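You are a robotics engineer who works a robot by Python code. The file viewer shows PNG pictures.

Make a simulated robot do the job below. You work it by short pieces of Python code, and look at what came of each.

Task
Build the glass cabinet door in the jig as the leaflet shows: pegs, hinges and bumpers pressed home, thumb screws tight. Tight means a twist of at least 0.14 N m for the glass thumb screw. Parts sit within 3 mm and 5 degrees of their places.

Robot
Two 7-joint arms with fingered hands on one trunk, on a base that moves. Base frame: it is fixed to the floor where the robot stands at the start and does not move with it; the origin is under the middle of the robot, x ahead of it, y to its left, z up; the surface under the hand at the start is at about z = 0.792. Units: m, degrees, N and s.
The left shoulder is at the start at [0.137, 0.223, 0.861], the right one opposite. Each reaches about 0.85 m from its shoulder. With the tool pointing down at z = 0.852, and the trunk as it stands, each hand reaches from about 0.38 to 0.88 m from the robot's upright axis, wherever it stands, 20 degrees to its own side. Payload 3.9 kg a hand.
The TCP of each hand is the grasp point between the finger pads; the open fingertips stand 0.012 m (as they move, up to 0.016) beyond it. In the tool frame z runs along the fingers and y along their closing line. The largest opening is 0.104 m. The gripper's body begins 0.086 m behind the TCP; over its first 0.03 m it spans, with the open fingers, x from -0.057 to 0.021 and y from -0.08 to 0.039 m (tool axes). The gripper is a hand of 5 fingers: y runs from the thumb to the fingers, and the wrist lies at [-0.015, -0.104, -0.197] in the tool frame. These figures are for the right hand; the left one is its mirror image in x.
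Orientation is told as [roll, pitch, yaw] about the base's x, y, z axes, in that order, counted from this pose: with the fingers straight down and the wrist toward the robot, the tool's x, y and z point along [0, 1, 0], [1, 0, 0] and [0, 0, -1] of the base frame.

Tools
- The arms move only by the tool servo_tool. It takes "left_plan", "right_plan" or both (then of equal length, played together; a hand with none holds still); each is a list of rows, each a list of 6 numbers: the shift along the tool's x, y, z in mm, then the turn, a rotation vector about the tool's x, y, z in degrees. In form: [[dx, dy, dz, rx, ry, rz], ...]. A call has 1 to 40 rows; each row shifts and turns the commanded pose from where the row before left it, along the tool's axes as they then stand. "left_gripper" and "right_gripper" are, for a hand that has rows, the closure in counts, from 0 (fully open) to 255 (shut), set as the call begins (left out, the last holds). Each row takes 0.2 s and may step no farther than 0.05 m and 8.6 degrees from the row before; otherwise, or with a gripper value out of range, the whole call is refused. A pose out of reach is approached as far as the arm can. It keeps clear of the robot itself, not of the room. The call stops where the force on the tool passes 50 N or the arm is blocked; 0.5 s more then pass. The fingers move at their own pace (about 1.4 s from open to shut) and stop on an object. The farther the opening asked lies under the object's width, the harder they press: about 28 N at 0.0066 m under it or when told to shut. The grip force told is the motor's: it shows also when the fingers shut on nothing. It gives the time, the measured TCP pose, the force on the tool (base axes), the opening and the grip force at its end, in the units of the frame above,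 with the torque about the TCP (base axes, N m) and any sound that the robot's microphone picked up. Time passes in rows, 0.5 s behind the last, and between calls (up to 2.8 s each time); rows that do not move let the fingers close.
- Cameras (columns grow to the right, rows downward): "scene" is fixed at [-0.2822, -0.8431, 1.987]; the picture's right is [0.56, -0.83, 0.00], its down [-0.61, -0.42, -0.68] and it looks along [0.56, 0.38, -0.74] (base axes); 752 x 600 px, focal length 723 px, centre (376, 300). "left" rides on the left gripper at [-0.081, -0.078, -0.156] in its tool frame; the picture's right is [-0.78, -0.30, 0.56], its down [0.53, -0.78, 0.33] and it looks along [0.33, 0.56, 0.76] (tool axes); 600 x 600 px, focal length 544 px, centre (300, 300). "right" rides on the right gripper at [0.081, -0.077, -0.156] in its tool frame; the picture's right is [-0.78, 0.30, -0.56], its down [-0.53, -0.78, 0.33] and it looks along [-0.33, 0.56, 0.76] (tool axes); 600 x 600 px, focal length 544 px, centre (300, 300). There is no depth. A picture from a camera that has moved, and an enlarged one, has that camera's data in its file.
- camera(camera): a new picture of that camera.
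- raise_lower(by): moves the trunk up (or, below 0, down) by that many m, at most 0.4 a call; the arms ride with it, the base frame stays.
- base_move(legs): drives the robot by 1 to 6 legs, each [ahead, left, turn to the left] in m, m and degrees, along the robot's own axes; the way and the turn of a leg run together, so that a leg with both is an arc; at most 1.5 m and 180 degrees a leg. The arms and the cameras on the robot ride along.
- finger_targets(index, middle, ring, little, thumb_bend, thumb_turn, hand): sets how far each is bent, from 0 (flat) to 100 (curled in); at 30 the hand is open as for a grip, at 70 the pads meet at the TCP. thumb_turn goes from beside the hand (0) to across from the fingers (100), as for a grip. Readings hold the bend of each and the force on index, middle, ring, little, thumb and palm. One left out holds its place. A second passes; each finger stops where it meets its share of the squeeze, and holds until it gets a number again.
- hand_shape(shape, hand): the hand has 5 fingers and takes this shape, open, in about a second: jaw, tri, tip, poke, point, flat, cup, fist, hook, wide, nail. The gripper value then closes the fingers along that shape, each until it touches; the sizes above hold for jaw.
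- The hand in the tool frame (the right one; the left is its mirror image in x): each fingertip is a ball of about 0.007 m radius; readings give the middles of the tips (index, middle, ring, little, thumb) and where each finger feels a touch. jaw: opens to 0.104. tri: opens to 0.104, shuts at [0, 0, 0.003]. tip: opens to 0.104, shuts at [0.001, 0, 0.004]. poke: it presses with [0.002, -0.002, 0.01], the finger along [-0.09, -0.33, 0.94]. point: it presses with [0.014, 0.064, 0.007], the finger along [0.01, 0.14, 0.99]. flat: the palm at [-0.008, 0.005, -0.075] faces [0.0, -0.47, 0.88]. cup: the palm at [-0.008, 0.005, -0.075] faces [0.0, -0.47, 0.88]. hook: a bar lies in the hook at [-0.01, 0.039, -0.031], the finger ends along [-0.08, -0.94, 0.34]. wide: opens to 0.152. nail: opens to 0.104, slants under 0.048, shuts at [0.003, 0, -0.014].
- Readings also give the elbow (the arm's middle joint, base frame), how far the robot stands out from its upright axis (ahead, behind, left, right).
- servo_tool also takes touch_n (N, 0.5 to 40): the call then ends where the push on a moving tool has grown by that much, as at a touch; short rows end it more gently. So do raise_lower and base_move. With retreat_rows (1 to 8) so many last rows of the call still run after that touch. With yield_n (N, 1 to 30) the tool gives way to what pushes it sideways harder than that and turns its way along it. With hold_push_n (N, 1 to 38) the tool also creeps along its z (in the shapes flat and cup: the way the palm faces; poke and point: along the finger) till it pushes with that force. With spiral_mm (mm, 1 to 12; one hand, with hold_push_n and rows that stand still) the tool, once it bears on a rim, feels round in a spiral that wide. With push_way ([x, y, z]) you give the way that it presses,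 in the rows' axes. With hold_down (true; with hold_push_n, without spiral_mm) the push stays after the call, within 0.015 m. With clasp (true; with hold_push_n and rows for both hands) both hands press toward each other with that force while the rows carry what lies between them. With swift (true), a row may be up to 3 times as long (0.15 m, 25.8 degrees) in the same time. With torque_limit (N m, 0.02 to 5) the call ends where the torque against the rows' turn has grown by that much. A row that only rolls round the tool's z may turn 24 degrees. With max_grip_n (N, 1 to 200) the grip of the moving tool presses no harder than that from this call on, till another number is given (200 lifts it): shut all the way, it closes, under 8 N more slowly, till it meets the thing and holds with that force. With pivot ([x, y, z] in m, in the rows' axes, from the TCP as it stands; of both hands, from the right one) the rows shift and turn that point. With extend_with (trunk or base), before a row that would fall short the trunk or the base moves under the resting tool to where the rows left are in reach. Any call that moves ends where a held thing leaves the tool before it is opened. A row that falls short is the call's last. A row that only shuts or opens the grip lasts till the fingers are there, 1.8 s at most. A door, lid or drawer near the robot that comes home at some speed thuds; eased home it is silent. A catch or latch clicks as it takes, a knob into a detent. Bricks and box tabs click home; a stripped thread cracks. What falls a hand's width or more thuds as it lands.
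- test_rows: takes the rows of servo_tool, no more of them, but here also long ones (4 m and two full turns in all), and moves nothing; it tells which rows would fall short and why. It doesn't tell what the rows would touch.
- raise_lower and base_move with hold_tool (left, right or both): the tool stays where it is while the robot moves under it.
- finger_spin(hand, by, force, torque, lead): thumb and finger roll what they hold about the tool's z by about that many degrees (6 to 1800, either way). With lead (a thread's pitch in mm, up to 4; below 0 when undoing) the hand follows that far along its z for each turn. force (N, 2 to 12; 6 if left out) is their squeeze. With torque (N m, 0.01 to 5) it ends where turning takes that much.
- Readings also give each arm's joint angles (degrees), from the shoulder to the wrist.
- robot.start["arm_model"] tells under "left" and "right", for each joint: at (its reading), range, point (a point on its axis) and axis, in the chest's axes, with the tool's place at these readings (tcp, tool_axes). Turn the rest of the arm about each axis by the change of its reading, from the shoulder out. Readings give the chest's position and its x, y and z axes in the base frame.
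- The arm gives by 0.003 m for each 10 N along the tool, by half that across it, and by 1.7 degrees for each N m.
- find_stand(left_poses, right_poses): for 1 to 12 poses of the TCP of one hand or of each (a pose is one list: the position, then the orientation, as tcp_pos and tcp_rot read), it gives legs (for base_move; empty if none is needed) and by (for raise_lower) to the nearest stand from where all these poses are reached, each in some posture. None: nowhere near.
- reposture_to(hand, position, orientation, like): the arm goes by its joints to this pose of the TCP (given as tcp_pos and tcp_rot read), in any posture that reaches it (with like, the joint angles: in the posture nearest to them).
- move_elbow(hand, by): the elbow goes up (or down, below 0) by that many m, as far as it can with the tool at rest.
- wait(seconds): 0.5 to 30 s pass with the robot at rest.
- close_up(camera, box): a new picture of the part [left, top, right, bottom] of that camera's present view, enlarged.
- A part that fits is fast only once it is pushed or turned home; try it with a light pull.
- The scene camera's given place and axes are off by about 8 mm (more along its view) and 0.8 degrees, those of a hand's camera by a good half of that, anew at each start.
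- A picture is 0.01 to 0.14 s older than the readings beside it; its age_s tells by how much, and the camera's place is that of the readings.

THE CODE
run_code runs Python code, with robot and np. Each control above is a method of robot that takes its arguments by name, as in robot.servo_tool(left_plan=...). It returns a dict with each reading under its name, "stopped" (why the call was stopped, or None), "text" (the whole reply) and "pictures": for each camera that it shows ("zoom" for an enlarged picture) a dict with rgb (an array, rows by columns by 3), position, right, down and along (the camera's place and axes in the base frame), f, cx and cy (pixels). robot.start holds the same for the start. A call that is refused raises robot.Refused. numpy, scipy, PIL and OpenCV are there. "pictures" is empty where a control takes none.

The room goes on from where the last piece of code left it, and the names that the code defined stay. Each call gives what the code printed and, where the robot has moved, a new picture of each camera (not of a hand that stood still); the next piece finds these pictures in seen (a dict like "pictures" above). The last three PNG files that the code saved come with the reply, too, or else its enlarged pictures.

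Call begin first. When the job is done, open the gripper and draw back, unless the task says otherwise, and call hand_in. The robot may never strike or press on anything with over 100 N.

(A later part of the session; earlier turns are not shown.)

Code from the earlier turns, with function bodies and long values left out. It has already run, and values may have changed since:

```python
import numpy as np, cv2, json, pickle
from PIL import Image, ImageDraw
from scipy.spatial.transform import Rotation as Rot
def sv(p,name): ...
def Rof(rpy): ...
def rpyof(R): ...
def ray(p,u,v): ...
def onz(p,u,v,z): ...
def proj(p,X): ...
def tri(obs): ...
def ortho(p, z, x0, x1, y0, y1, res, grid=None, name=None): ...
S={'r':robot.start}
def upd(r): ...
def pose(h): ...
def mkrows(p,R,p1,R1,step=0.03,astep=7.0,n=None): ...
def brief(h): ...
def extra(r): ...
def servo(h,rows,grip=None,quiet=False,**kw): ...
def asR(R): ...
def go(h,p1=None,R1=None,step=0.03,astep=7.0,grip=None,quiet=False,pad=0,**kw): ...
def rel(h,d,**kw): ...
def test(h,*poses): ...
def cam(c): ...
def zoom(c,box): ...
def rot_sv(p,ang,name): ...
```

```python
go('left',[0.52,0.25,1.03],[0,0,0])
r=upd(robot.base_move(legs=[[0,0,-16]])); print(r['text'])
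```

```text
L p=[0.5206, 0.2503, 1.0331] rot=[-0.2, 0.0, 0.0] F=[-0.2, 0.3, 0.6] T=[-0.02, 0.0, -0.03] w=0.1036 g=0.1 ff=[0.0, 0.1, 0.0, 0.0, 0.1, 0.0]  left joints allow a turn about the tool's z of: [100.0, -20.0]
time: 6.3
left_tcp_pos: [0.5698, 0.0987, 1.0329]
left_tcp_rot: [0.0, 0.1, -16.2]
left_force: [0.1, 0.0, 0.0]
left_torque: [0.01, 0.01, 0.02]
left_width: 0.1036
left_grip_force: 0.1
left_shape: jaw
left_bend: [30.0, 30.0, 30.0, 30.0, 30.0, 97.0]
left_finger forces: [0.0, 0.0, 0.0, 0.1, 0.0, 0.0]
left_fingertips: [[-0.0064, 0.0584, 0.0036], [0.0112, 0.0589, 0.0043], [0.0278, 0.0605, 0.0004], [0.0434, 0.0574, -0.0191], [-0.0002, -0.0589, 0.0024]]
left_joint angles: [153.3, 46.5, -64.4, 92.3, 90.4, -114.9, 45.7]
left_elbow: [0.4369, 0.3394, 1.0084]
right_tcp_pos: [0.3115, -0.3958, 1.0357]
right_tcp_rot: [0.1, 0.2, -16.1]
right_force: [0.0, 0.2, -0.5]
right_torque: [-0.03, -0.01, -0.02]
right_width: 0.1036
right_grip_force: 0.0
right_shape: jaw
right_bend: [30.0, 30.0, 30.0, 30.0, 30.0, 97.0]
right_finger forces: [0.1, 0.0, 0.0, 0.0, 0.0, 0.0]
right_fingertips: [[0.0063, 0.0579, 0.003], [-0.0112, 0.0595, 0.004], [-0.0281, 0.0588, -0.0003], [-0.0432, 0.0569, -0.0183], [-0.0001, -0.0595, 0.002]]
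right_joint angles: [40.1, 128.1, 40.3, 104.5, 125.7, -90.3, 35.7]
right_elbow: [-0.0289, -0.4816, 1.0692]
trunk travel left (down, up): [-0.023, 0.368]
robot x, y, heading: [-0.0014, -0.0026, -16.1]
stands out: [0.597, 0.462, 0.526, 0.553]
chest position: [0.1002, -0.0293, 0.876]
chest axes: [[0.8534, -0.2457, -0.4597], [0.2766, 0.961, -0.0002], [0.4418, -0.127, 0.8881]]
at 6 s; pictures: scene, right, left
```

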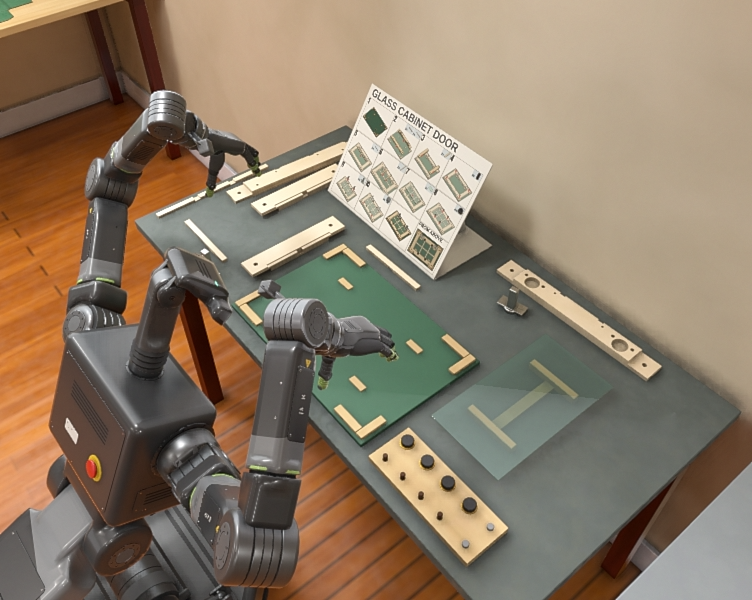

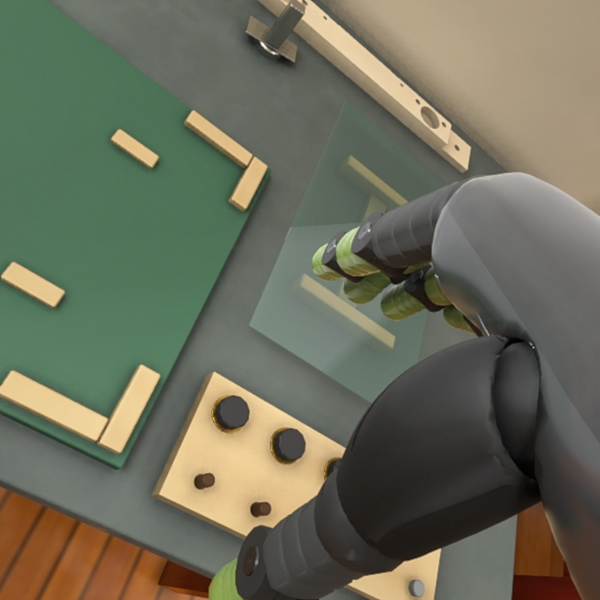

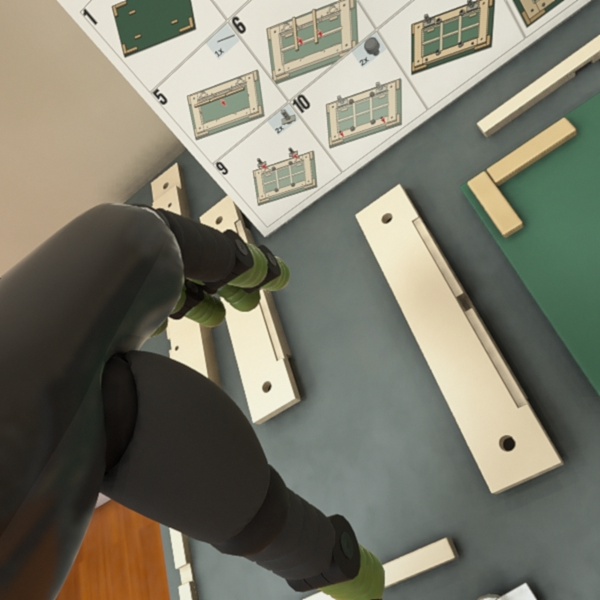

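```python
r=upd(robot.raise_lower(by=0.2)); print(r['text'])
```

```text
time: 9.4
left_tcp_pos: [0.5694, 0.0971, 1.2322]
left_tcp_rot: [-0.2, 0.3, -16.2]
left_force: [-0.1, 0.2, 0.8]
left_torque: [0.0, 0.01, 0.0]
left_width: 0.1036
left_grip_force: 0.0
left_shape: jaw
left_bend: [30.0, 30.0, 30.0, 30.0, 30.0, 97.0]
left_finger forces: [0.1, 0.0, 0.1, 0.0, 0.1, 0.1]
left_fingertips: [[-0.0064, 0.0584, 0.0036], [0.0112, 0.0589, 0.0043], [0.0278, 0.0605, 0.0004], [0.0434, 0.0574, -0.0191], [-0.0002, -0.0589, 0.0024]]
left_joint angles: [110.7, 36.7, -47.3, 82.7, 67.1, -115.1, 34.3]
left_elbow: [0.3975, 0.3094, 1.1916]
right_tcp_pos: [0.3116, -0.3963, 1.2339]
right_tcp_rot: [0.2, -0.1, -16.1]
right_force: [0.3, -0.4, 0.8]
right_torque: [0.03, -0.02, -0.03]
right_width: 0.1036
right_grip_force: 0.0
right_shape: jaw
right_bend: [30.0, 30.0, 30.0, 30.0, 30.0, 97.0]
right_finger forces: [0.0, 0.0, 0.0, 0.1, 0.1, 0.0]
right_fingertips: [[0.0063, 0.0579, 0.003], [-0.0112, 0.0595, 0.004], [-0.0281, 0.0588, -0.0003], [-0.0432, 0.0569, -0.0183], [-0.0001, -0.0595, 0.002]]
right_joint angles: [6.2, 133.3, 33.1, 102.0, 121.8, -73.1, 32.7]
right_elbow: [-0.0735, -0.4508, 1.3398]
trunk travel left (down, up): [-0.223, 0.168]
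robot x, y, heading: [-0.0013, -0.0027, -16.0]
stands out: [0.597, 0.404, 0.487, 0.535]
chest position: [-0.0001, -0.0015, 1.1107]
chest axes: [[0.9563, -0.2749, -0.0996], [0.2763, 0.9611, 0.0004], [0.0956, -0.0279, 0.995]]
at 9 s; pictures: scene, right, left
```

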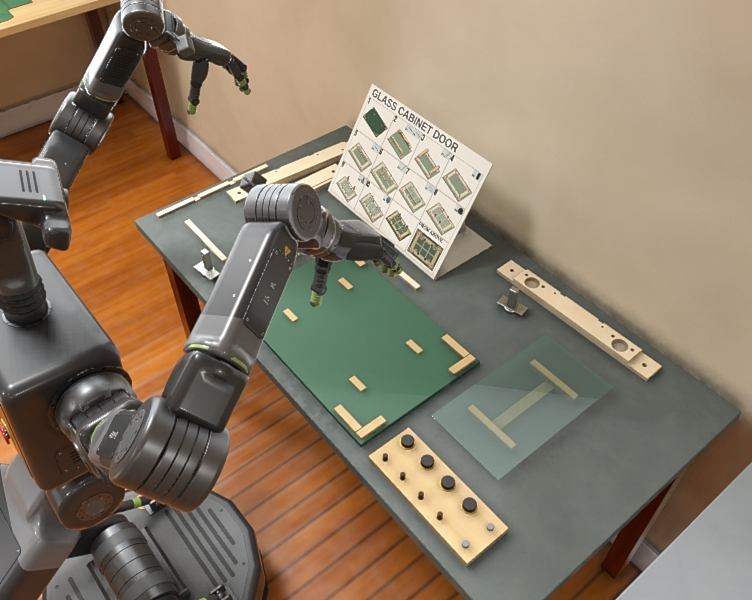

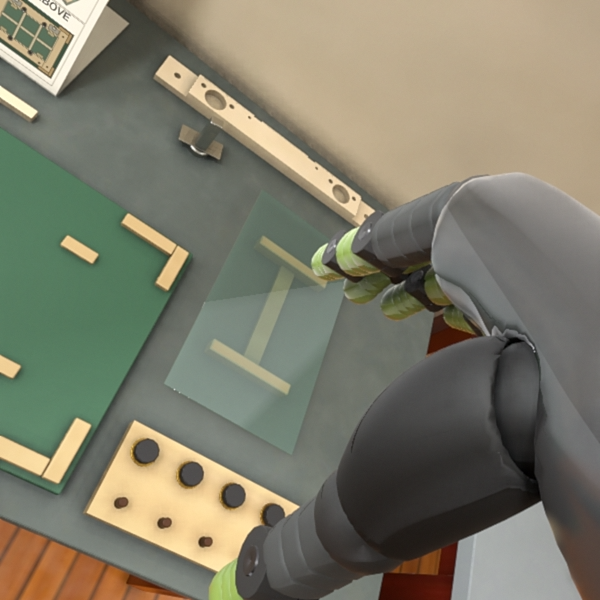

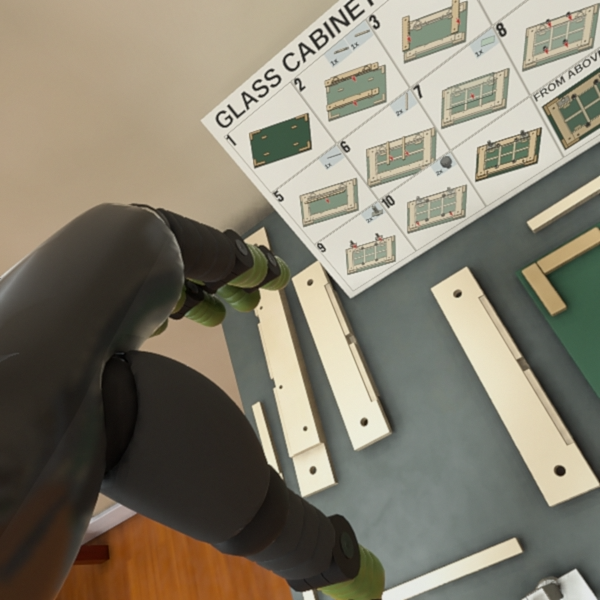

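```python
helper3 = r'''
TH=-16.0
RW=Rot.from_euler('z',TH,degrees=True).as_matrix()   # work -> base
def toW(v): return np.asarray(v,float)@RW
def toB(v): return np.asarray(v,float)@RW.T
def pose(h): return toW(S[h+'_tcp_pos']),RW.T@Rof(S[h+'_tcp_rot'])
def force(h): return toW(S[h+'_force'])
def torque(h): return toW(S[h+'_torque'])
def basexy():
    b=S['robot x, y, heading']; p=toW([b[0],b[1],0]); return np.array([p[0],p[1],b[2]-TH])
def brief(h):
    p,R=pose(h)
    return '%s p=%s rot=%s F=%s T=%s w=%.4f g=%.1f ff=%s'%(h[0].upper(),np.round(p,4).tolist(),np.round(rpyof(R),1).tolist(),np.round(force(h),1).tolist(),np.round(torque(h),2).tolist(),S[h+'_width'],S[h+'_grip_force'],S[h+'_finger forces'])
CAL={}   # camera -> (dp in camera axes, rotvec in camera axes)
def wpic(p,c):
    q=dict(p); q['cam']=c
    for k in('position','right','down','along'): q[k]=toW(p[k])
    q['raw']=(q['position'].copy(),np.stack([q['right'],q['down'],q['along']],1))
    if c in('left','right'): q['tool']=pose(c); q['tips']=np.array(S[c+'_fingertips'])
    return recal(q)
def recal(q):
    P,M=q['raw']
    U,_,V=np.linalg.svd(M); M=U@V
    if q['cam'] in CAL:
        c=CAL[q['cam']]; P=P+M@c[:3]; M=M@Rot.from_rotvec(c[3:6]).as_matrix()
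    q['position']=P;q['right'],q['down'],q['along']=M.T
    return q
def cam(c):
    r=upd(robot.camera(camera=c)); return wpic(r['pictures'][c],c)
def zoom(c,box): return wpic(robot.close_up(camera=c,box=[int(round(b)) for b in box])['pictures']['zoom'],c)
def zat(c,X,half=50,ref=None):
    ref=ref or cam(c); u,v=proj(ref,X); W=752 if c=='scene' else 600
    hw=half*W/600
    u=min(max(u,hw),W-hw); v=min(max(v,half),600-half)
    return zoom(c,[u-hw,v-half,u+hw,v+half])
AM=robot.start['arm_model']
def fk(h,q):
    m=AM[h];R=np.eye(3);t=np.zeros(3);pts=[];axs=[]
    for i in range(7):
        a=np.array(m['axis'][i]);a/=np.linalg.norm(a);c=np.array(m['point'][i])
        pts.append(R@c+t);axs.append(R@a)
        Ri=Rot.from_rotvec(a*np.radians(q[i]-m['at'][i])).as_matrix()
        t=t+R@(c-Ri@c);R=R@Ri
    return R@np.array(m['tcp'])+t,R@np.array(m['tool_axes']).T,np.array(pts),np.array(axs)
def chest(): return toW(S['chest position']),RW.T@np.array(S['chest axes']).T
def ik(h,p,R,q0,ch=None,it=60,mar=3):
    cp,cR=ch or chest(); p=cR.T@(np.array(p)-cp);R=cR.T@asR(R)
    rg=np.array(AM[h]['range']);lo=rg[:,0]+mar;hi=rg[:,1]-mar;q=np.clip(np.array(q0,float),lo,hi)
    for k in range(it):
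        pp,RR,pts,axs=fk(h,q)
        e=np.r_[p-pp,0.3*Rot.from_matrix(R@RR.T).as_rotvec()]
        if np.linalg.norm(e)<5e-4: break
        J=np.r_[np.cross(axs,pp-pts).T,0.3*axs.T]
        for _ in range(3):
            dq=J.T@np.linalg.solve(J@J.T+1e-4*np.eye(6),e)
            bad=((q<=lo+1e-6)&(dq<0))|((q>=hi-1e-6)&(dq>0))
            if not bad.any():break
            J[:,bad]=0
        dq=np.degrees(dq);dq*=min(1,15/max(1e-9,abs(dq).max()))
        q=np.clip(q+dq,lo,hi)
    return q,np.linalg.norm(e)
def repost(h,p,R,like=None):
    a=dict(hand=h,position=[float(x) for x in toB(p)],orientation=[float(x) for x in rpyof(RW@asR(R))])
    if like is not None:a['like']=[float(x) for x in like]
    r=upd(robot.reposture_to(**a));print(brief(h),r['stopped'],extra(r),S[h+'_joint angles']);return r
def drive(u,v,hd=0,**kw):
    b=basexy();d=np.array([u-b[0],v-b[1]]);a=np.radians(b[2])
    leg=[float(d[0]*np.cos(a)+d[1]*np.sin(a)),float(-d[0]*np.sin(a)+d[1]*np.cos(a)),float(hd-b[2])]
    r=upd(robot.base_move(legs=[leg],**kw));print('base',np.round(basexy(),4),r['stopped'],extra(r));return r
def shape(h,s):
    r=upd(robot.hand_shape(shape=s,hand=h));print(brief(h),r['stopped'],extra(r));return r
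'''
open('h3.py','w').write(helper3); exec(helper3)
for h in('left','right'):
    cp,cR=chest();p,R,pts,_=fk(h,S[h+'_joint angles']);print(cp+cR@p,pose(h)[0]); print(np.round(cp+pts@cR.T,3))
    print(np.round(np.linalg.norm(np.diff(pts,axis=0),axis=1),3))
sc=cam('scene');ortho(sc,0.80,0.3,1.1,-0.8,0.65,0.0012,0.1,'a.png');
```

```text
[0.51856881 0.25009486 1.23427075] [0.52057802 0.25028642 1.2322    ]
[[0.037 0.153 1.107]
 [0.038 0.223 1.107]
 [0.114 0.281 1.127]
 [0.296 0.406 1.19 ]
 [0.344 0.371 1.269]
 [0.414 0.266 1.432]
 [0.447 0.266 1.388]]
[0.07  0.098 0.23  0.099 0.206 0.055]
[ 0.40603307 -0.29519627  1.23515628] [ 0.40876423 -0.29505941  1.2339    ]
[[ 0.037 -0.154  1.107]
 [ 0.037 -0.223  1.107]
 [ 0.036 -0.295  1.174]
 [ 0.051 -0.454  1.34 ]
 [ 0.133 -0.417  1.38 ]
 [ 0.301 -0.311  1.432]
 [ 0.334 -0.311  1.388]]
[0.07  0.098 0.23  0.099 0.206 0.055]
at 9 s; pictures: a.png
```

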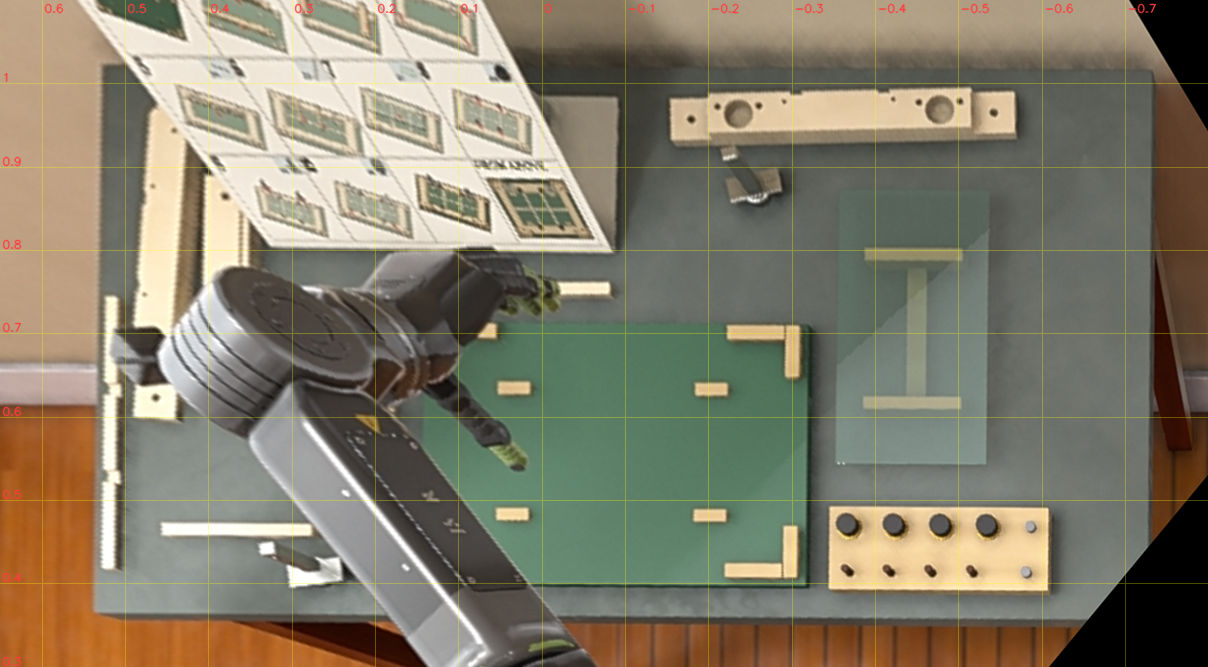

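```python
CAMT={}
for h in('left','right'):
    q=cam(h);p,R=pose(h);P,M=q['raw'];CAMT[h]=(R.T@(P-p),R.T@M);print(h,np.round(CAMT[h][0],4),np.round(CAMT[h][1],3))
def viewpose(h,X,rpy,dist,px):
    R=asR(rpy);o,M=CAMT[h];d=M@np.array([(px[0]-300)/544,(px[1]-300)/544,1]);d/=np.linalg.norm(d)
    return np.array(X)-R@(o+d*dist)
go('left',[0.48,0.45,1.08],[0,0,0])
LC=[0.86,0.12,0.92]
plan=[([0,-10,15],0.46,(200,170)),([0,-25,35],0.42,(190,190)),([20,-10,35],0.45,(190,190)),([-20,-10,30],0.45,(190,190)),([0,5,55],0.45,(190,190)),([0,-25,0],0.48,(190,190))]
for rpy,d,px in plan:
    p=viewpose('right',LC,rpy,d,px);q,e=ik('right',p,rpy,S['right_joint angles']);print(np.round(p,3),np.round(q),round(e,4))
```

```text
left [-0.0818 -0.0773 -0.156 ] [[-0.775  0.535  0.336]
 [-0.296 -0.777  0.555]
 [ 0.558  0.331  0.761]]
right [ 0.0802 -0.0779 -0.1541] [[-0.774 -0.537 -0.334]
 [ 0.299 -0.776  0.556]
 [-0.558  0.331  0.762]]
L p=[0.4809, 0.4506, 1.0822] rot=[0.2, 0.0, -0.1] F=[-0.0, 0.4, -0.1] T=[-0.03, 0.05, 0.01] w=0.1036 g=0.1 ff=[0.1, 0.0, 0.1, 0.0, 0.0, 0.1]  left joints allow a turn about the tool's z of: [90.0, -130.0]
[0.628 0.003 1.07 ] [-63. 144.  82.  99.  69. -53.  59.] 0.0893
[ 0.693 -0.061  0.997] [-63. 144.  62.  87.  75. -15.  37.] 0.0455
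[ 0.737 -0.106  1.048] [-63. 144.  66.  67. 141. -37. -17.] 0.0898
[0.646 0.019 1.082] [-63. 144.  83. 101.  62. -53.  41.] 0.121
[ 0.795 -0.062  1.132] [-63. 144.  82.  69. 115. -50. -22.] 0.1984
[0.565 0.071 1.024] [-63. 144.  77. 119.  40. -64.  95.] 0.1353
at 12 s; pictures: scene, left
```

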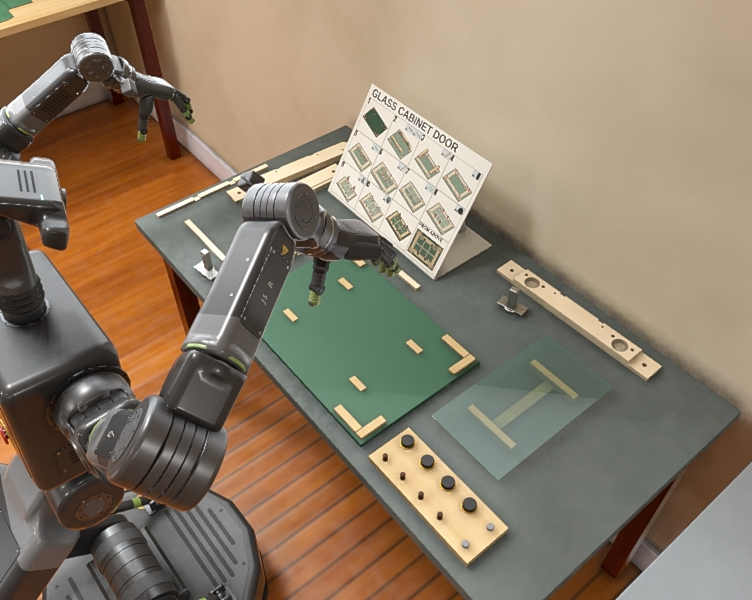

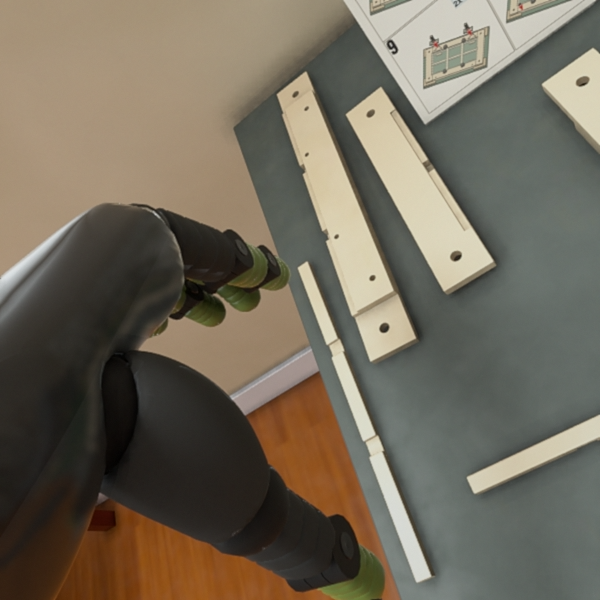

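```python
rng=np.random.default_rng(0)
def iks(h,p,R,n=30,ch=None):
    rg=np.array(AM[h]['range']);out=[]
    for i in range(n):
        q,e=ik(h,p,R,rng.uniform(rg[:,0],rg[:,1]),ch)
        if e<1e-3:
            cp,cR=ch or chest();el=cp+cR@fk(h,q)[2][3]
            out.append((np.minimum(q-rg[:,0],rg[:,1]-q).min(),q,el))
    out.sort(key=lambda t:-t[0]);return out
for h,p in(('right',[0.55,-0.2,0.85]),('left',[0.55,0.2,0.85])):
    print(h,S[h+'_joint angles'])
    for m,q,el in iks(h,p,[0,0,0],30): print(round(m),np.round(q),np.round(el,2))
```

```text
right [6.3, 133.4, 33.2, 101.8, 121.9, -73.3, 32.7]
39 [ 81.  49. -82. 105.  48. -70.  62.] [ 0.26 -0.45  1.05]
39 [ 70.  46. -67. 105.  44. -76.  55.] [ 0.25 -0.45  1.01]
26 [  65.   45.  -61.  105. -138.   79. -127.] [ 0.25 -0.44  0.99]
20 [  54.   39.  -45.  105. -144.   86. -136.] [ 0.24 -0.42  0.94]
15 [  38.    2.   -3.  105.    2. -100.    4.] [ 0.23 -0.23  0.84]
12 [ 120.   39. -135.  105. -122.   44.  -96.] [ 0.28 -0.42  1.2 ]
4 [  42.   21.  -20.  105. -160.   96. -156.] [ 0.23 -0.33  0.87]
3 [ -57.  144.   40.  105. -121.   41.  -93.] [ 0.28 -0.4   1.22]
3 [-57. 144.  40. 105.  59. -41.  87.] [ 0.28 -0.4   1.22]
3 [ 126.   34. -144.  105.   59.  -38.   90.] [ 0.28 -0.39  1.23]
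3 [  41.   20.  -20.  105. -161.   96. -157.] [ 0.23 -0.33  0.87]
3 [-63. 139.  50. 105.  58. -47.  82.] [ 0.28 -0.42  1.19]
3 [-63. 139.  50. 105.  58. -47.  82.] [ 0.28 -0.42  1.19]
left [93.4, 76.3, -54.8, 96.5, 80.9, -87.6, 17.4]
39 [ 93.  48. -97. 105.  51. -64.  68.] [0.27 0.46 1.09]
16 [ 118.   40. -131.  105.   58.  -47.   82.] [0.28 0.43 1.19]
15 [  38.   -2.    0.  105.   -2. -100.   -1.] [0.23 0.21 0.84]
10 [ 38. -13.   9. 105. -12. -99. -12.] [0.23 0.16 0.85]
9 [ 122.   37. -138.  105.   59.  -43.   86.] [0.28 0.41 1.21]
8 [ 123.   36. -139.  105.   59.  -42.   87.] [0.28 0.41 1.22]
6 [ 124.   35. -141.  105.   59.  -41.   88.] [0.28 0.4  1.22]
5 [ 124.   35. -142.  105. -121.   40.  -91.] [0.29 0.4  1.23]
5 [ -59.  142.   43.  105. -122.   44.  -94.] [0.28 0.41 1.21]
3 [-57. 144.  40. 105.  59. -42.  87.] [0.28 0.41 1.22]
3 [ -57.  144.   40.  105. -121.   42.  -93.] [0.28 0.41 1.22]
3 [ 126.   33. -144.  105.   59.  -38.   90.] [0.29 0.39 1.23]
3 [ 126.   33. -144.  105. -121.   38.  -90.] [0.29 0.39 1.23]
at 12 s; pictures: none, as the robot has not moved
```

```python
q,e=ik('right',[0.5,-0.35,1.12],[0,0,0],[93,70,-60,100,70,-80,30]);print(q,e)
try: repost('right',[0.5,-0.35,1.12],[0,0,0],like=q)
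except robot.Refused as ex: print(ex)
for rpy,d,px in plan:
    p=viewpose('right',LC,rpy,d,px);q,e=ik('right',p,rpy,S['right_joint angles']);print(np.round(p,3),np.round(q),round(e,4))
```

```text
[101.57710777  62.67866934 -57.79899441  98.51494525  77.1425853
 -95.94683735  31.24101827] 0.00027875400558319047
R p=[0.4999, -0.3495, 1.1205] rot=[0.3, 0.0, -0.0] F=[-0.3, 0.4, -0.4] T=[-0.03, 0.0, 0.0] w=0.1036 g=0.0 ff=[0.1, 0.0, 0.0, 0.0, 0.1, 0.0] None  [99.3, 62.2, -53.8, 99.4, 76.4, -98.0, 31.5]
[0.628 0.003 1.07 ] [ 98.  15. -67.  78.  54. -80.  44.] 0.0
[ 0.693 -0.061  0.997] [ 82.  28. -62.  76.  63. -46.  10.] 0.0002
[ 0.737 -0.106  1.048] [ 99.  10. -53.  20.  93. -71. -25.] 0.0144
[0.646 0.019 1.082] [102.   8. -72.  72.  50. -79.  26.] 0.0001
[ 0.795 -0.062  1.132] [108.   2. -60.  20.  81. -81. -36.] 0.115
[0.565 0.071 1.024] [ 95.   7. -79.  96.  28. -94.  81.] 0.0001
at 16 s; pictures: scene, right
```

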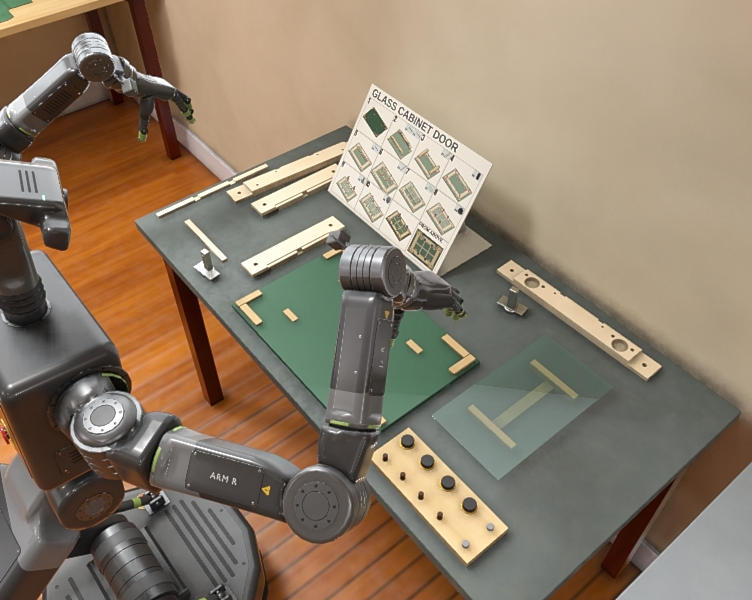

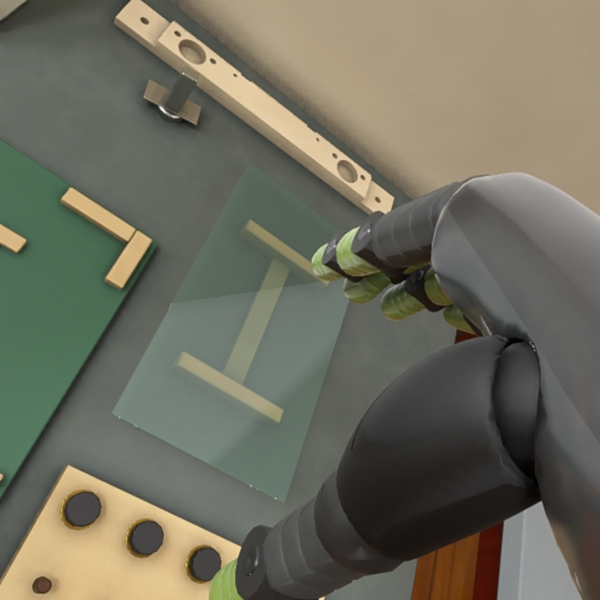

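```python
LC=[0.85,0.06,0.90]
plan=[([0,-10,15],0.46,(200,170)),([0,-25,35],0.44,(190,190)),([20,-15,25],0.50,(190,190)),([-20,-15,30],0.45,(190,190)),([-10,-10,45],0.50,(250,130)),([0,-25,0],0.48,(150,220)),([10,-5,-5],0.45,(150,150)),([0,-40,20],0.48,(150,330))]
VW={'left':[],'right':[]}
for rpy,d,px in plan:
    p=viewpose('right',LC,rpy,d,px);q,e=ik('right',p,rpy,S['right_joint angles']);print(np.round(p,3),np.round(q),round(e,4))
    if e<1e-3 and p[2]>0.93 and p[0]<0.74:
        r=go('right',p,rpy,pad=2)
        if r['stopped']:break
        VW['right'].append(cam('right'))
def sheet(ims,name,cols=4,sz=300):
    ims=[cv2.resize(np.asarray(i['rgb'] if isinstance(i,dict) else i).astype(np.uint8),(sz,sz),interpolation=cv2.INTER_AREA) for i in ims]
    while len(ims)%cols: ims.append(np.zeros_like(ims[0]))
    sv(np.vstack([np.hstack(ims[i:i+cols]) for i in range(0,len(ims),cols)]),name)
sheet(VW['right'],'a.png')
```

```text
[ 0.618 -0.057  1.05 ] [ 94.  25. -66.  88.  55. -79.  43.] 0.0
R p=[0.6188, -0.0543, 1.0473] rot=[-0.4, -9.8, 15.1] F=[0.4, -0.9, -0.8] T=[-0.02, -0.02, 0.02] w=0.1037 g=0.1 ff=[0.0, 0.1, 0.1, 0.0, 0.0, 0.0]  right joints allow a turn about the tool's z of: [110.0, -100.0]
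[ 0.668 -0.13   0.986] [ 80.  40. -62.  84.  70. -44.   6.] 0.0002
R p=[0.6671, -0.1336, 0.9873] rot=[0.1, -25.2, 35.1] F=[-0.6, -0.4, -0.5] T=[-0.04, 0.02, 0.0] w=0.1037 g=0.0 ff=[0.1, 0.0, 0.0, 0.1, 0.0, 0.1]  right joints allow a turn about the tool's z of: [160.0, -80.0]
[ 0.649 -0.171  1.036] [ 86.  41. -57.  75.  90. -59.   7.] 0.0
R p=[0.6479, -0.1697, 1.0367] rot=[19.9, -15.0, 24.8] F=[0.1, -0.2, -0.2] T=[0.0, -0.05, 0.03] w=0.1037 g=0.0 ff=[0.0, 0.0, 0.1, 0.0, 0.0, 0.0]  right joints allow a turn about the tool's z of: [130.0, -60.0]
[ 0.625 -0.048  1.041] [ 98.  25. -76.  93.  47. -74.  35.] 0.0
R p=[0.6258, -0.049, 1.0411] rot=[-19.8, -15.0, 30.0] F=[-0.9, 0.0, 0.0] T=[0.0, -0.01, -0.02] w=0.1037 g=0.1 ff=[0.0, 0.1, 0.0, 0.0, 0.0, 0.0]  right joints allow a turn about the tool's z of: [140.0, -110.0]
[ 0.628 -0.166  1.034] [ 94.  42. -68.  85.  80. -63.  -5.] 0.0
R p=[0.6258, -0.1642, 1.0339] rot=[-10.2, -10.3, 45.0] F=[0.5, 0.8, -0.2] T=[0.0, -0.01, -0.01] w=0.1037 g=0.0 ff=[0.0, 0.1, 0.0, 0.1, 0.1, 0.0]  right joints allow a turn about the tool's z of: [170.0, -80.0]
[ 5.740e-01 -1.000e-03  1.039e+00] [ 93.  18. -74. 104.  29. -93.  75.] 0.0
R p=[0.5738, -0.0032, 1.0374] rot=[-0.2, -24.6, 0.2] F=[0.6, -0.3, 0.0] T=[0.03, -0.0, -0.01] w=0.1037 g=0.1 ff=[0.0, 0.0, 0.0, 0.1, 0.0, 0.0]  right joints allow a turn about the tool's z of: [110.0, -220.0]
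[ 0.616 -0.044  1.054] [ 95.  20. -64.  85.  52. -88.  64.] 0.0001
R p=[0.617, -0.0445, 1.0551] rot=[10.2, -4.8, -5.1] F=[-0.1, 0.1, 0.0] T=[-0.02, -0.01, 0.04] w=0.1037 g=0.0 ff=[0.0, 0.0, 0.0, 0.0, 0.0, 0.0]  right joints allow a turn about the tool's z of: [90.0, -110.0]
[ 0.599 -0.043  1.035] [ 81.  37. -70. 112.  19. -59.  64.] 0.0
R p=[0.5988, -0.0429, 1.0339] rot=[-0.5, -40.0, 20.3] F=[0.5, -0.6, -1.0] T=[0.03, -0.01, 0.0] w=0.1037 g=0.1 ff=[0.0, 0.0, 0.1, 0.0, 0.0, 0.0]  right joints allow a turn about the tool's z of: [120.0, -40.0]
at 32 s; pictures: scene, right, a.png
```

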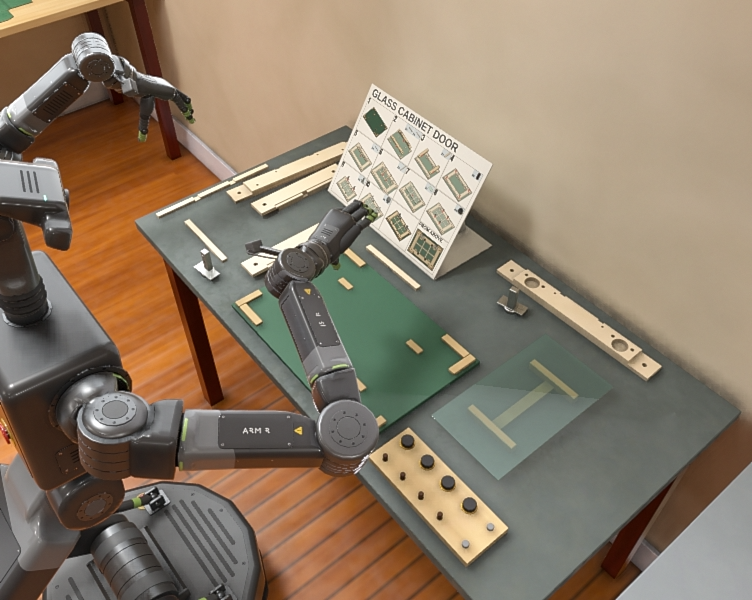

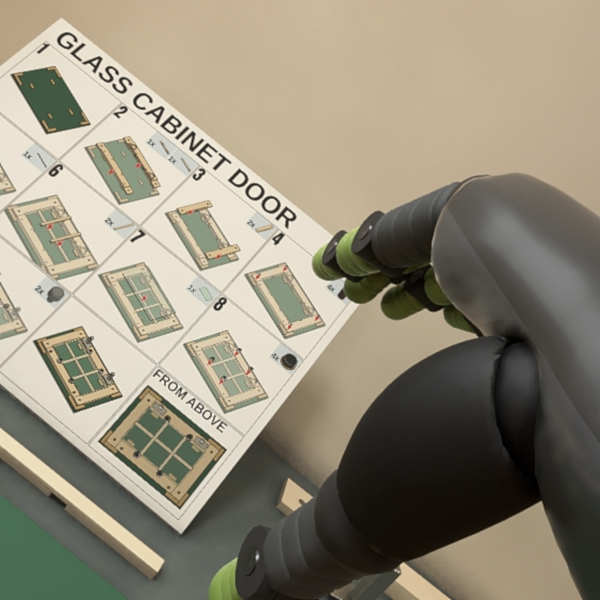

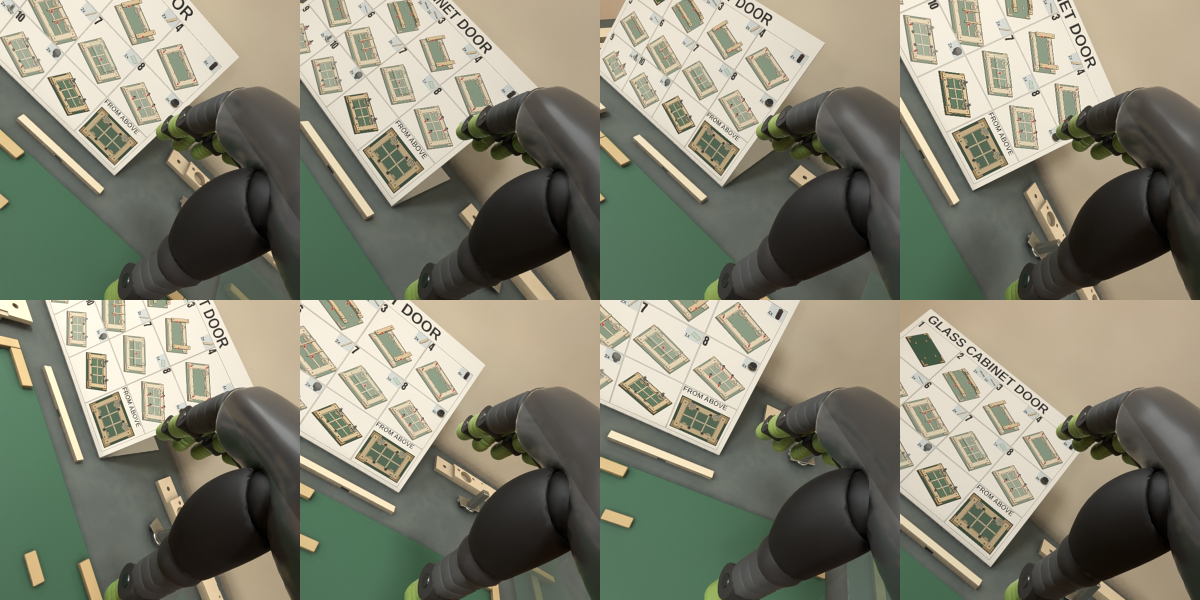

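```python
go('right',[0.5,-0.35,1.08],[0,0,0])
LC=[0.85,0.17,0.90]
for rpy,d,px in plan:
    rpy=[-rpy[0],rpy[1],-rpy[2]];px=(600-px[0],px[1])
    p=viewpose('left',LC,rpy,d,px);q,e=ik('left',p,rpy,S['left_joint angles']);print(np.round(p,3),np.round(q),round(e,4))
    if e<1e-3 and p[2]>0.93 and p[0]<0.74:
        r=go('left',p,rpy,pad=2)
        if r['stopped']:break
        VW['left'].append(cam('left'))
sheet(VW['left'],'a.png')
for h in VW:
    for q in VW[h]:
        p,R=q['tool'];P,M=q['raw'];print(h,np.round(R.T@(P-p)*1000,1),np.round(Rot.from_matrix(CAMT[h][1].T@R.T@M).as_rotvec(degrees=True),2))
```

```text
R p=[0.5009, -0.3507, 1.0793] rot=[0.4, 0.0, 0.1] F=[-1.1, -0.2, -0.3] T=[-0.0, 0.01, -0.02] w=0.1037 g=0.1 ff=[0.0, 0.0, 0.1, 0.0, 0.0, 0.0]  right joints allow a turn about the tool's z of: [130.0, -110.0]
[0.618 0.287 1.047] [ 90.  52. -60.  88.  71. -71.  18.] 0.0001
L p=[0.6173, 0.2854, 1.0499] rot=[-0.2, -10.2, -14.6] F=[0.4, -1.4, -0.7] T=[-0.01, 0.01, 0.0] w=0.1036 g=0.0 ff=[0.1, 0.0, 0.1, 0.1, 0.0, 0.0]  left joints allow a turn about the tool's z of: [90.0, -150.0]
[0.668 0.361 0.984] [ 74.  53. -48.  65. 102. -54. -38.] 0.0
L p=[0.6666, 0.3624, 0.9824] rot=[0.0, -25.2, -35.0] F=[0.7, 0.1, -0.8] T=[-0.01, -0.01, -0.03] w=0.1036 g=0.1 ff=[0.1, 0.0, 0.1, 0.0, 0.0, 0.0]  left joints allow a turn about the tool's z of: [40.0, -170.0]
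[0.648 0.401 1.033] [ 90.  48. -50.  41. 105. -77. -31.] 0.0002
L p=[0.6478, 0.4001, 1.0327] rot=[-20.0, -14.8, -25.4] F=[-0.8, -0.6, 0.4] T=[0.02, -0.02, 0.0] w=0.1036 g=0.0 ff=[0.1, 0.0, 0.0, 0.0, 0.0, 0.0]  left joints allow a turn about the tool's z of: [10.0, -120.0]
[0.625 0.279 1.039] [ 89.  54. -63.  97.  60. -64.   9.] 0.0
L p=[0.6275, 0.2812, 1.0414] rot=[20.2, -14.8, -29.9] F=[0.5, 0.0, -0.6] T=[-0.0, 0.01, -0.03] w=0.1036 g=0.0 ff=[0.0, 0.0, 0.0, 0.0, 0.0, 0.0]  left joints allow a turn about the tool's z of: [150.0, -170.0]
[0.629 0.397 1.031] [ 90.  56. -58.  65.  97. -71. -42.] 0.0
L p=[0.627, 0.3968, 1.0283] rot=[10.0, -10.1, -45.1] F=[-0.3, 0.3, 0.5] T=[-0.0, 0.01, -0.03] w=0.1036 g=0.1 ff=[0.1, 0.0, 0.1, 0.0, 0.0, 0.0]  left joints allow a turn about the tool's z of: [40.0, -180.0]
[0.574 0.232 1.037] [ 84.  56. -62. 117.  39. -75.  58.] 0.0001
L p=[0.5751, 0.2312, 1.0376] rot=[-0.0, -24.9, 0.3] F=[-0.2, -0.1, 0.0] T=[-0.04, 0.02, 0.02] w=0.1036 g=0.0 ff=[0.0, 0.1, 0.0, 0.0, 0.0, 0.0]  left joints allow a turn about the tool's z of: [210.0, -120.0]
[0.615 0.274 1.051] [ 92.  49. -59.  89.  65. -79.  43.] 0.0003
L p=[0.6151, 0.2739, 1.0513] rot=[-10.0, -5.2, 4.7] F=[0.9, -0.3, 0.8] T=[0.03, -0.01, 0.01] w=0.1036 g=0.0 ff=[0.0, 0.1, 0.0, 0.0, 0.0, 0.1]  left joints allow a turn about the tool's z of: [100.0, -120.0]
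[0.6   0.274 1.033] [ 70.  69. -56. 109.  49. -30.  36.] 0.0
L p=[0.5999, 0.2731, 1.0345] rot=[-0.4, -40.0, -19.6] F=[-0.1, 0.9, 0.1] T=[0.01, 0.01, 0.02] w=0.1036 g=0.0 ff=[0.0, 0.0, 0.0, 0.1, 0.1, 0.1]  left joints allow a turn about the tool's z of: [10.0, -150.0]
left [ -80.   -77.7 -156. ] [-0.02  0.18  0.12]
left [ -81.4  -76.8 -154.4] [ 0.02  0.11 -0.08]
left [ -81.   -77.7 -155.2] [ 0.08 -0.01 -0.02]
left [ -82.5  -79.1 -154.4] [ 0.05 -0.05 -0.04]
left [ -81.4  -77.8 -155.1] [ 0.07 -0.07 -0.13]
left [ -80.7  -78.9 -156.2] [0.15 0.05 0.11]
left [ -81.2  -78.8 -158.1] [0.13 0.09 0.03]
left [ -81.3  -78.4 -154.4] [ 0.07 -0.03  0.01]
right [  79.7  -78.  -155.7] [-0.02  0.07  0.19]
right [  82.2  -78.2 -154.8] [-0.    0.12  0.2 ]
right [  80.5  -77.1 -153.6] [-0.11 -0.06  0.11]
right [  81.7  -78.9 -155.6] [-0.07  0.02  0.12]
right [  80.9  -79.8 -153.8] [ 0.01 -0.09  0.16]
right [  80.4  -79.  -156. ] [-0.06  0.05  0.26]
right [  80.2  -79.3 -155.8] [0.05 0.16 0.08]
right [  82.1  -77.6 -154.1] [-0.06 -0.02  0.26]
at 49 s; pictures: scene, right, left, a.png
```

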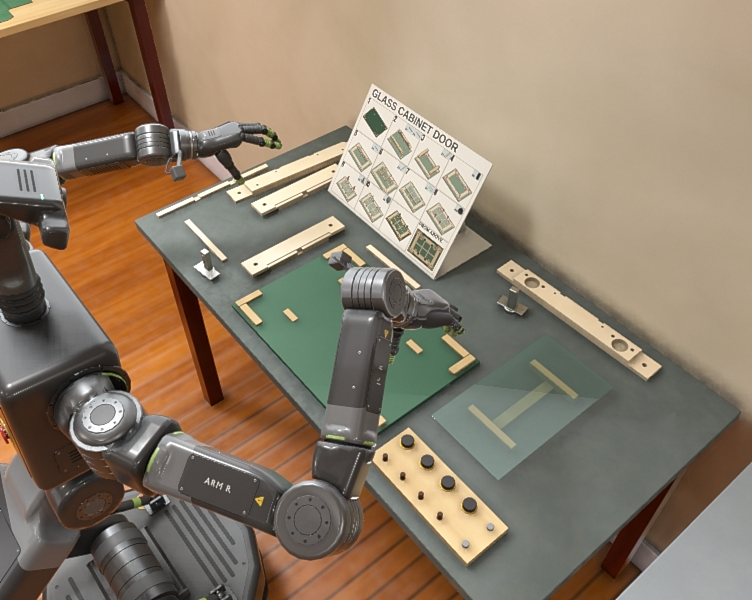

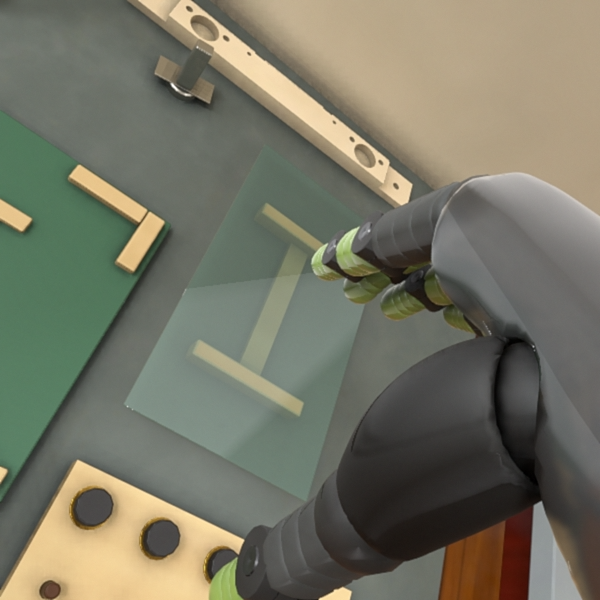

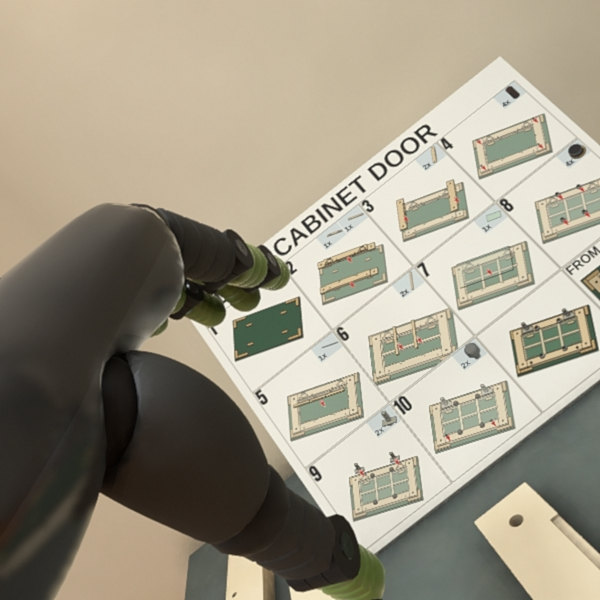

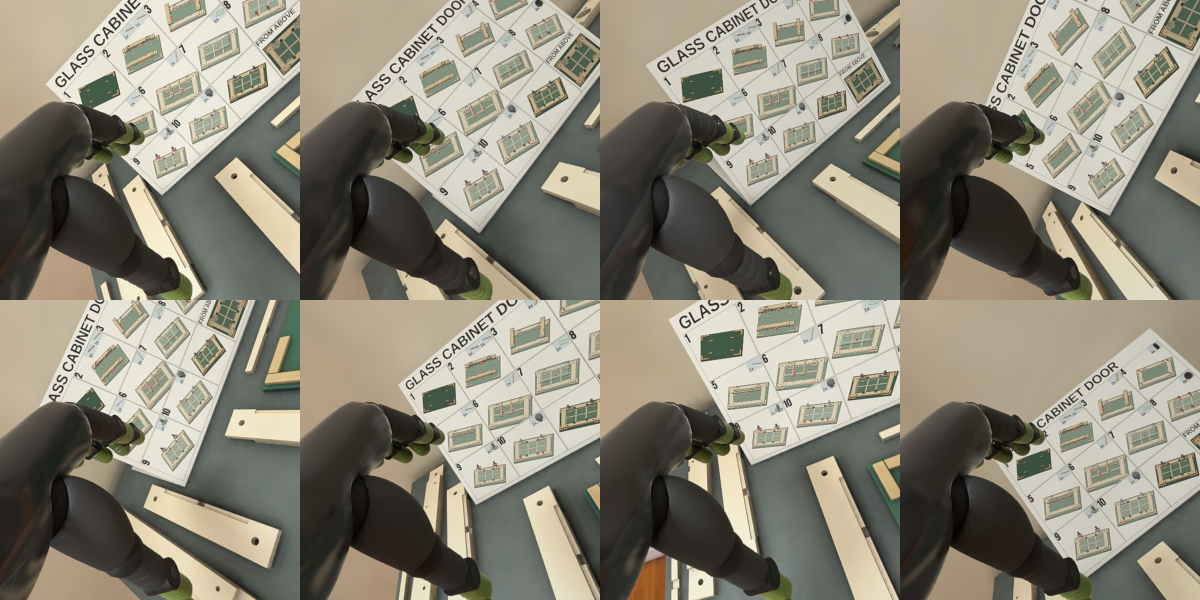

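```python
from scipy.optimize import least_squares
scz=zoom('scene',[290,76,552,285]); sc=cam('scene')
r8=VW['right'][7];l8=VW['left'][7]
TL,e1=tri([(sc,372,84),(r8,60,17)]);BR,e2=tri([(sc,434,279),(r8,182,534)]);TR,e3=tri([(sc,492,163),(l8,501,57)])
print(TL,TR,BR,e1,e2,e3)
ex=(TR-TL);Wd=np.linalg.norm(ex);ex/=Wd;ey=BR-TR;ey-=ex*(ey@ex);Hd=np.linalg.norm(ey);ey/=Hd;print(Wd,Hd,ex,ey)
res=0.0005
gx,gy=np.meshgrid(np.arange(int(Wd/res))*res,np.arange(int(Hd/res))*res)
G=TL+gx[...,None]*ex+gy[...,None]*ey
def rect(p):
    uv=proj(p,G).astype(np.float32)-0.5
    g=cv2.cvtColor(p['rgb'].astype(np.uint8),cv2.COLOR_RGB2GRAY)
    return cv2.remap(g,uv[...,0],uv[...,1],cv2.INTER_CUBIC)
ref=rect(scz)
sv(np.hstack([ref,rect(r8)]),'a.png')
pts=cv2.goodFeaturesToTrack(ref,300,0.03,18)[:,0]
pts=pts[(pts.min(1)>45)&(pts[:,0]<ref.shape[1]-45)&(pts[:,1]<ref.shape[0]-45)].astype(int)
def match(im):
    out={}
    for i,(x,y) in enumerate(pts):
        T=ref[y-14:y+15,x-14:x+15];I=im[y-44:y+45,x-44:x+45]
        m=cv2.matchTemplate(I,T,cv2.TM_CCOEFF_NORMED);_,mx,_,(a,b)=cv2.minMaxLoc(m)
        if mx>0.85 and 0<a<60 and 0<b<60:
            da=(m[b,a-1]-m[b,a+1])/(2*(m[b,a-1]-2*mx+m[b,a+1]));db=(m[b-1,a]-m[b+1,a])/(2*(m[b-1,a]-2*mx+m[b+1,a]))
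            out[i]=(x+a+da-30,y+b+db-30)
    ii=np.array(list(out));P=np.array([out[i] for i in ii])
    H,mk=cv2.findHomography(pts[ii].astype(float),P,cv2.RANSAC,1.2);mk=mk[:,0]>0
    return ii[mk],P[mk]
OBS=[]
for h in VW:
    for q in VW[h]:
        ii,P=match(rect(q));uv=proj(q,TL+P[:,:1]*res*ex+P[:,1:]*res*ey);OBS.append((h,q,ii,uv));print(h,len(ii),end='; ')
```

```text
[0.96358095 0.33967546 1.04216307] [ 0.97230635 -0.06187535  1.03586564] [ 0.81407844 -0.07124741  0.7872543 ] [array([-0.7, -0.5]), array([1.2, 2.2])] [array([ 0.4, -2.1]), array([-1.8,  6.3])] [array([ 0., -2.]), array([4.2, 1.2])]
0.4016949554559604 0.2946776096951939 [ 0.02172146 -0.99964114 -0.01567716] [-0.53767717  0.00153961 -0.84314939]
left 11; left 6; left 6; left 17; left 6; left 78; left 17; left 46; right 50; right 181; right 119; right 135; right 119; right 132; right 23; right 178;
at 49 s; pictures: a.png
```

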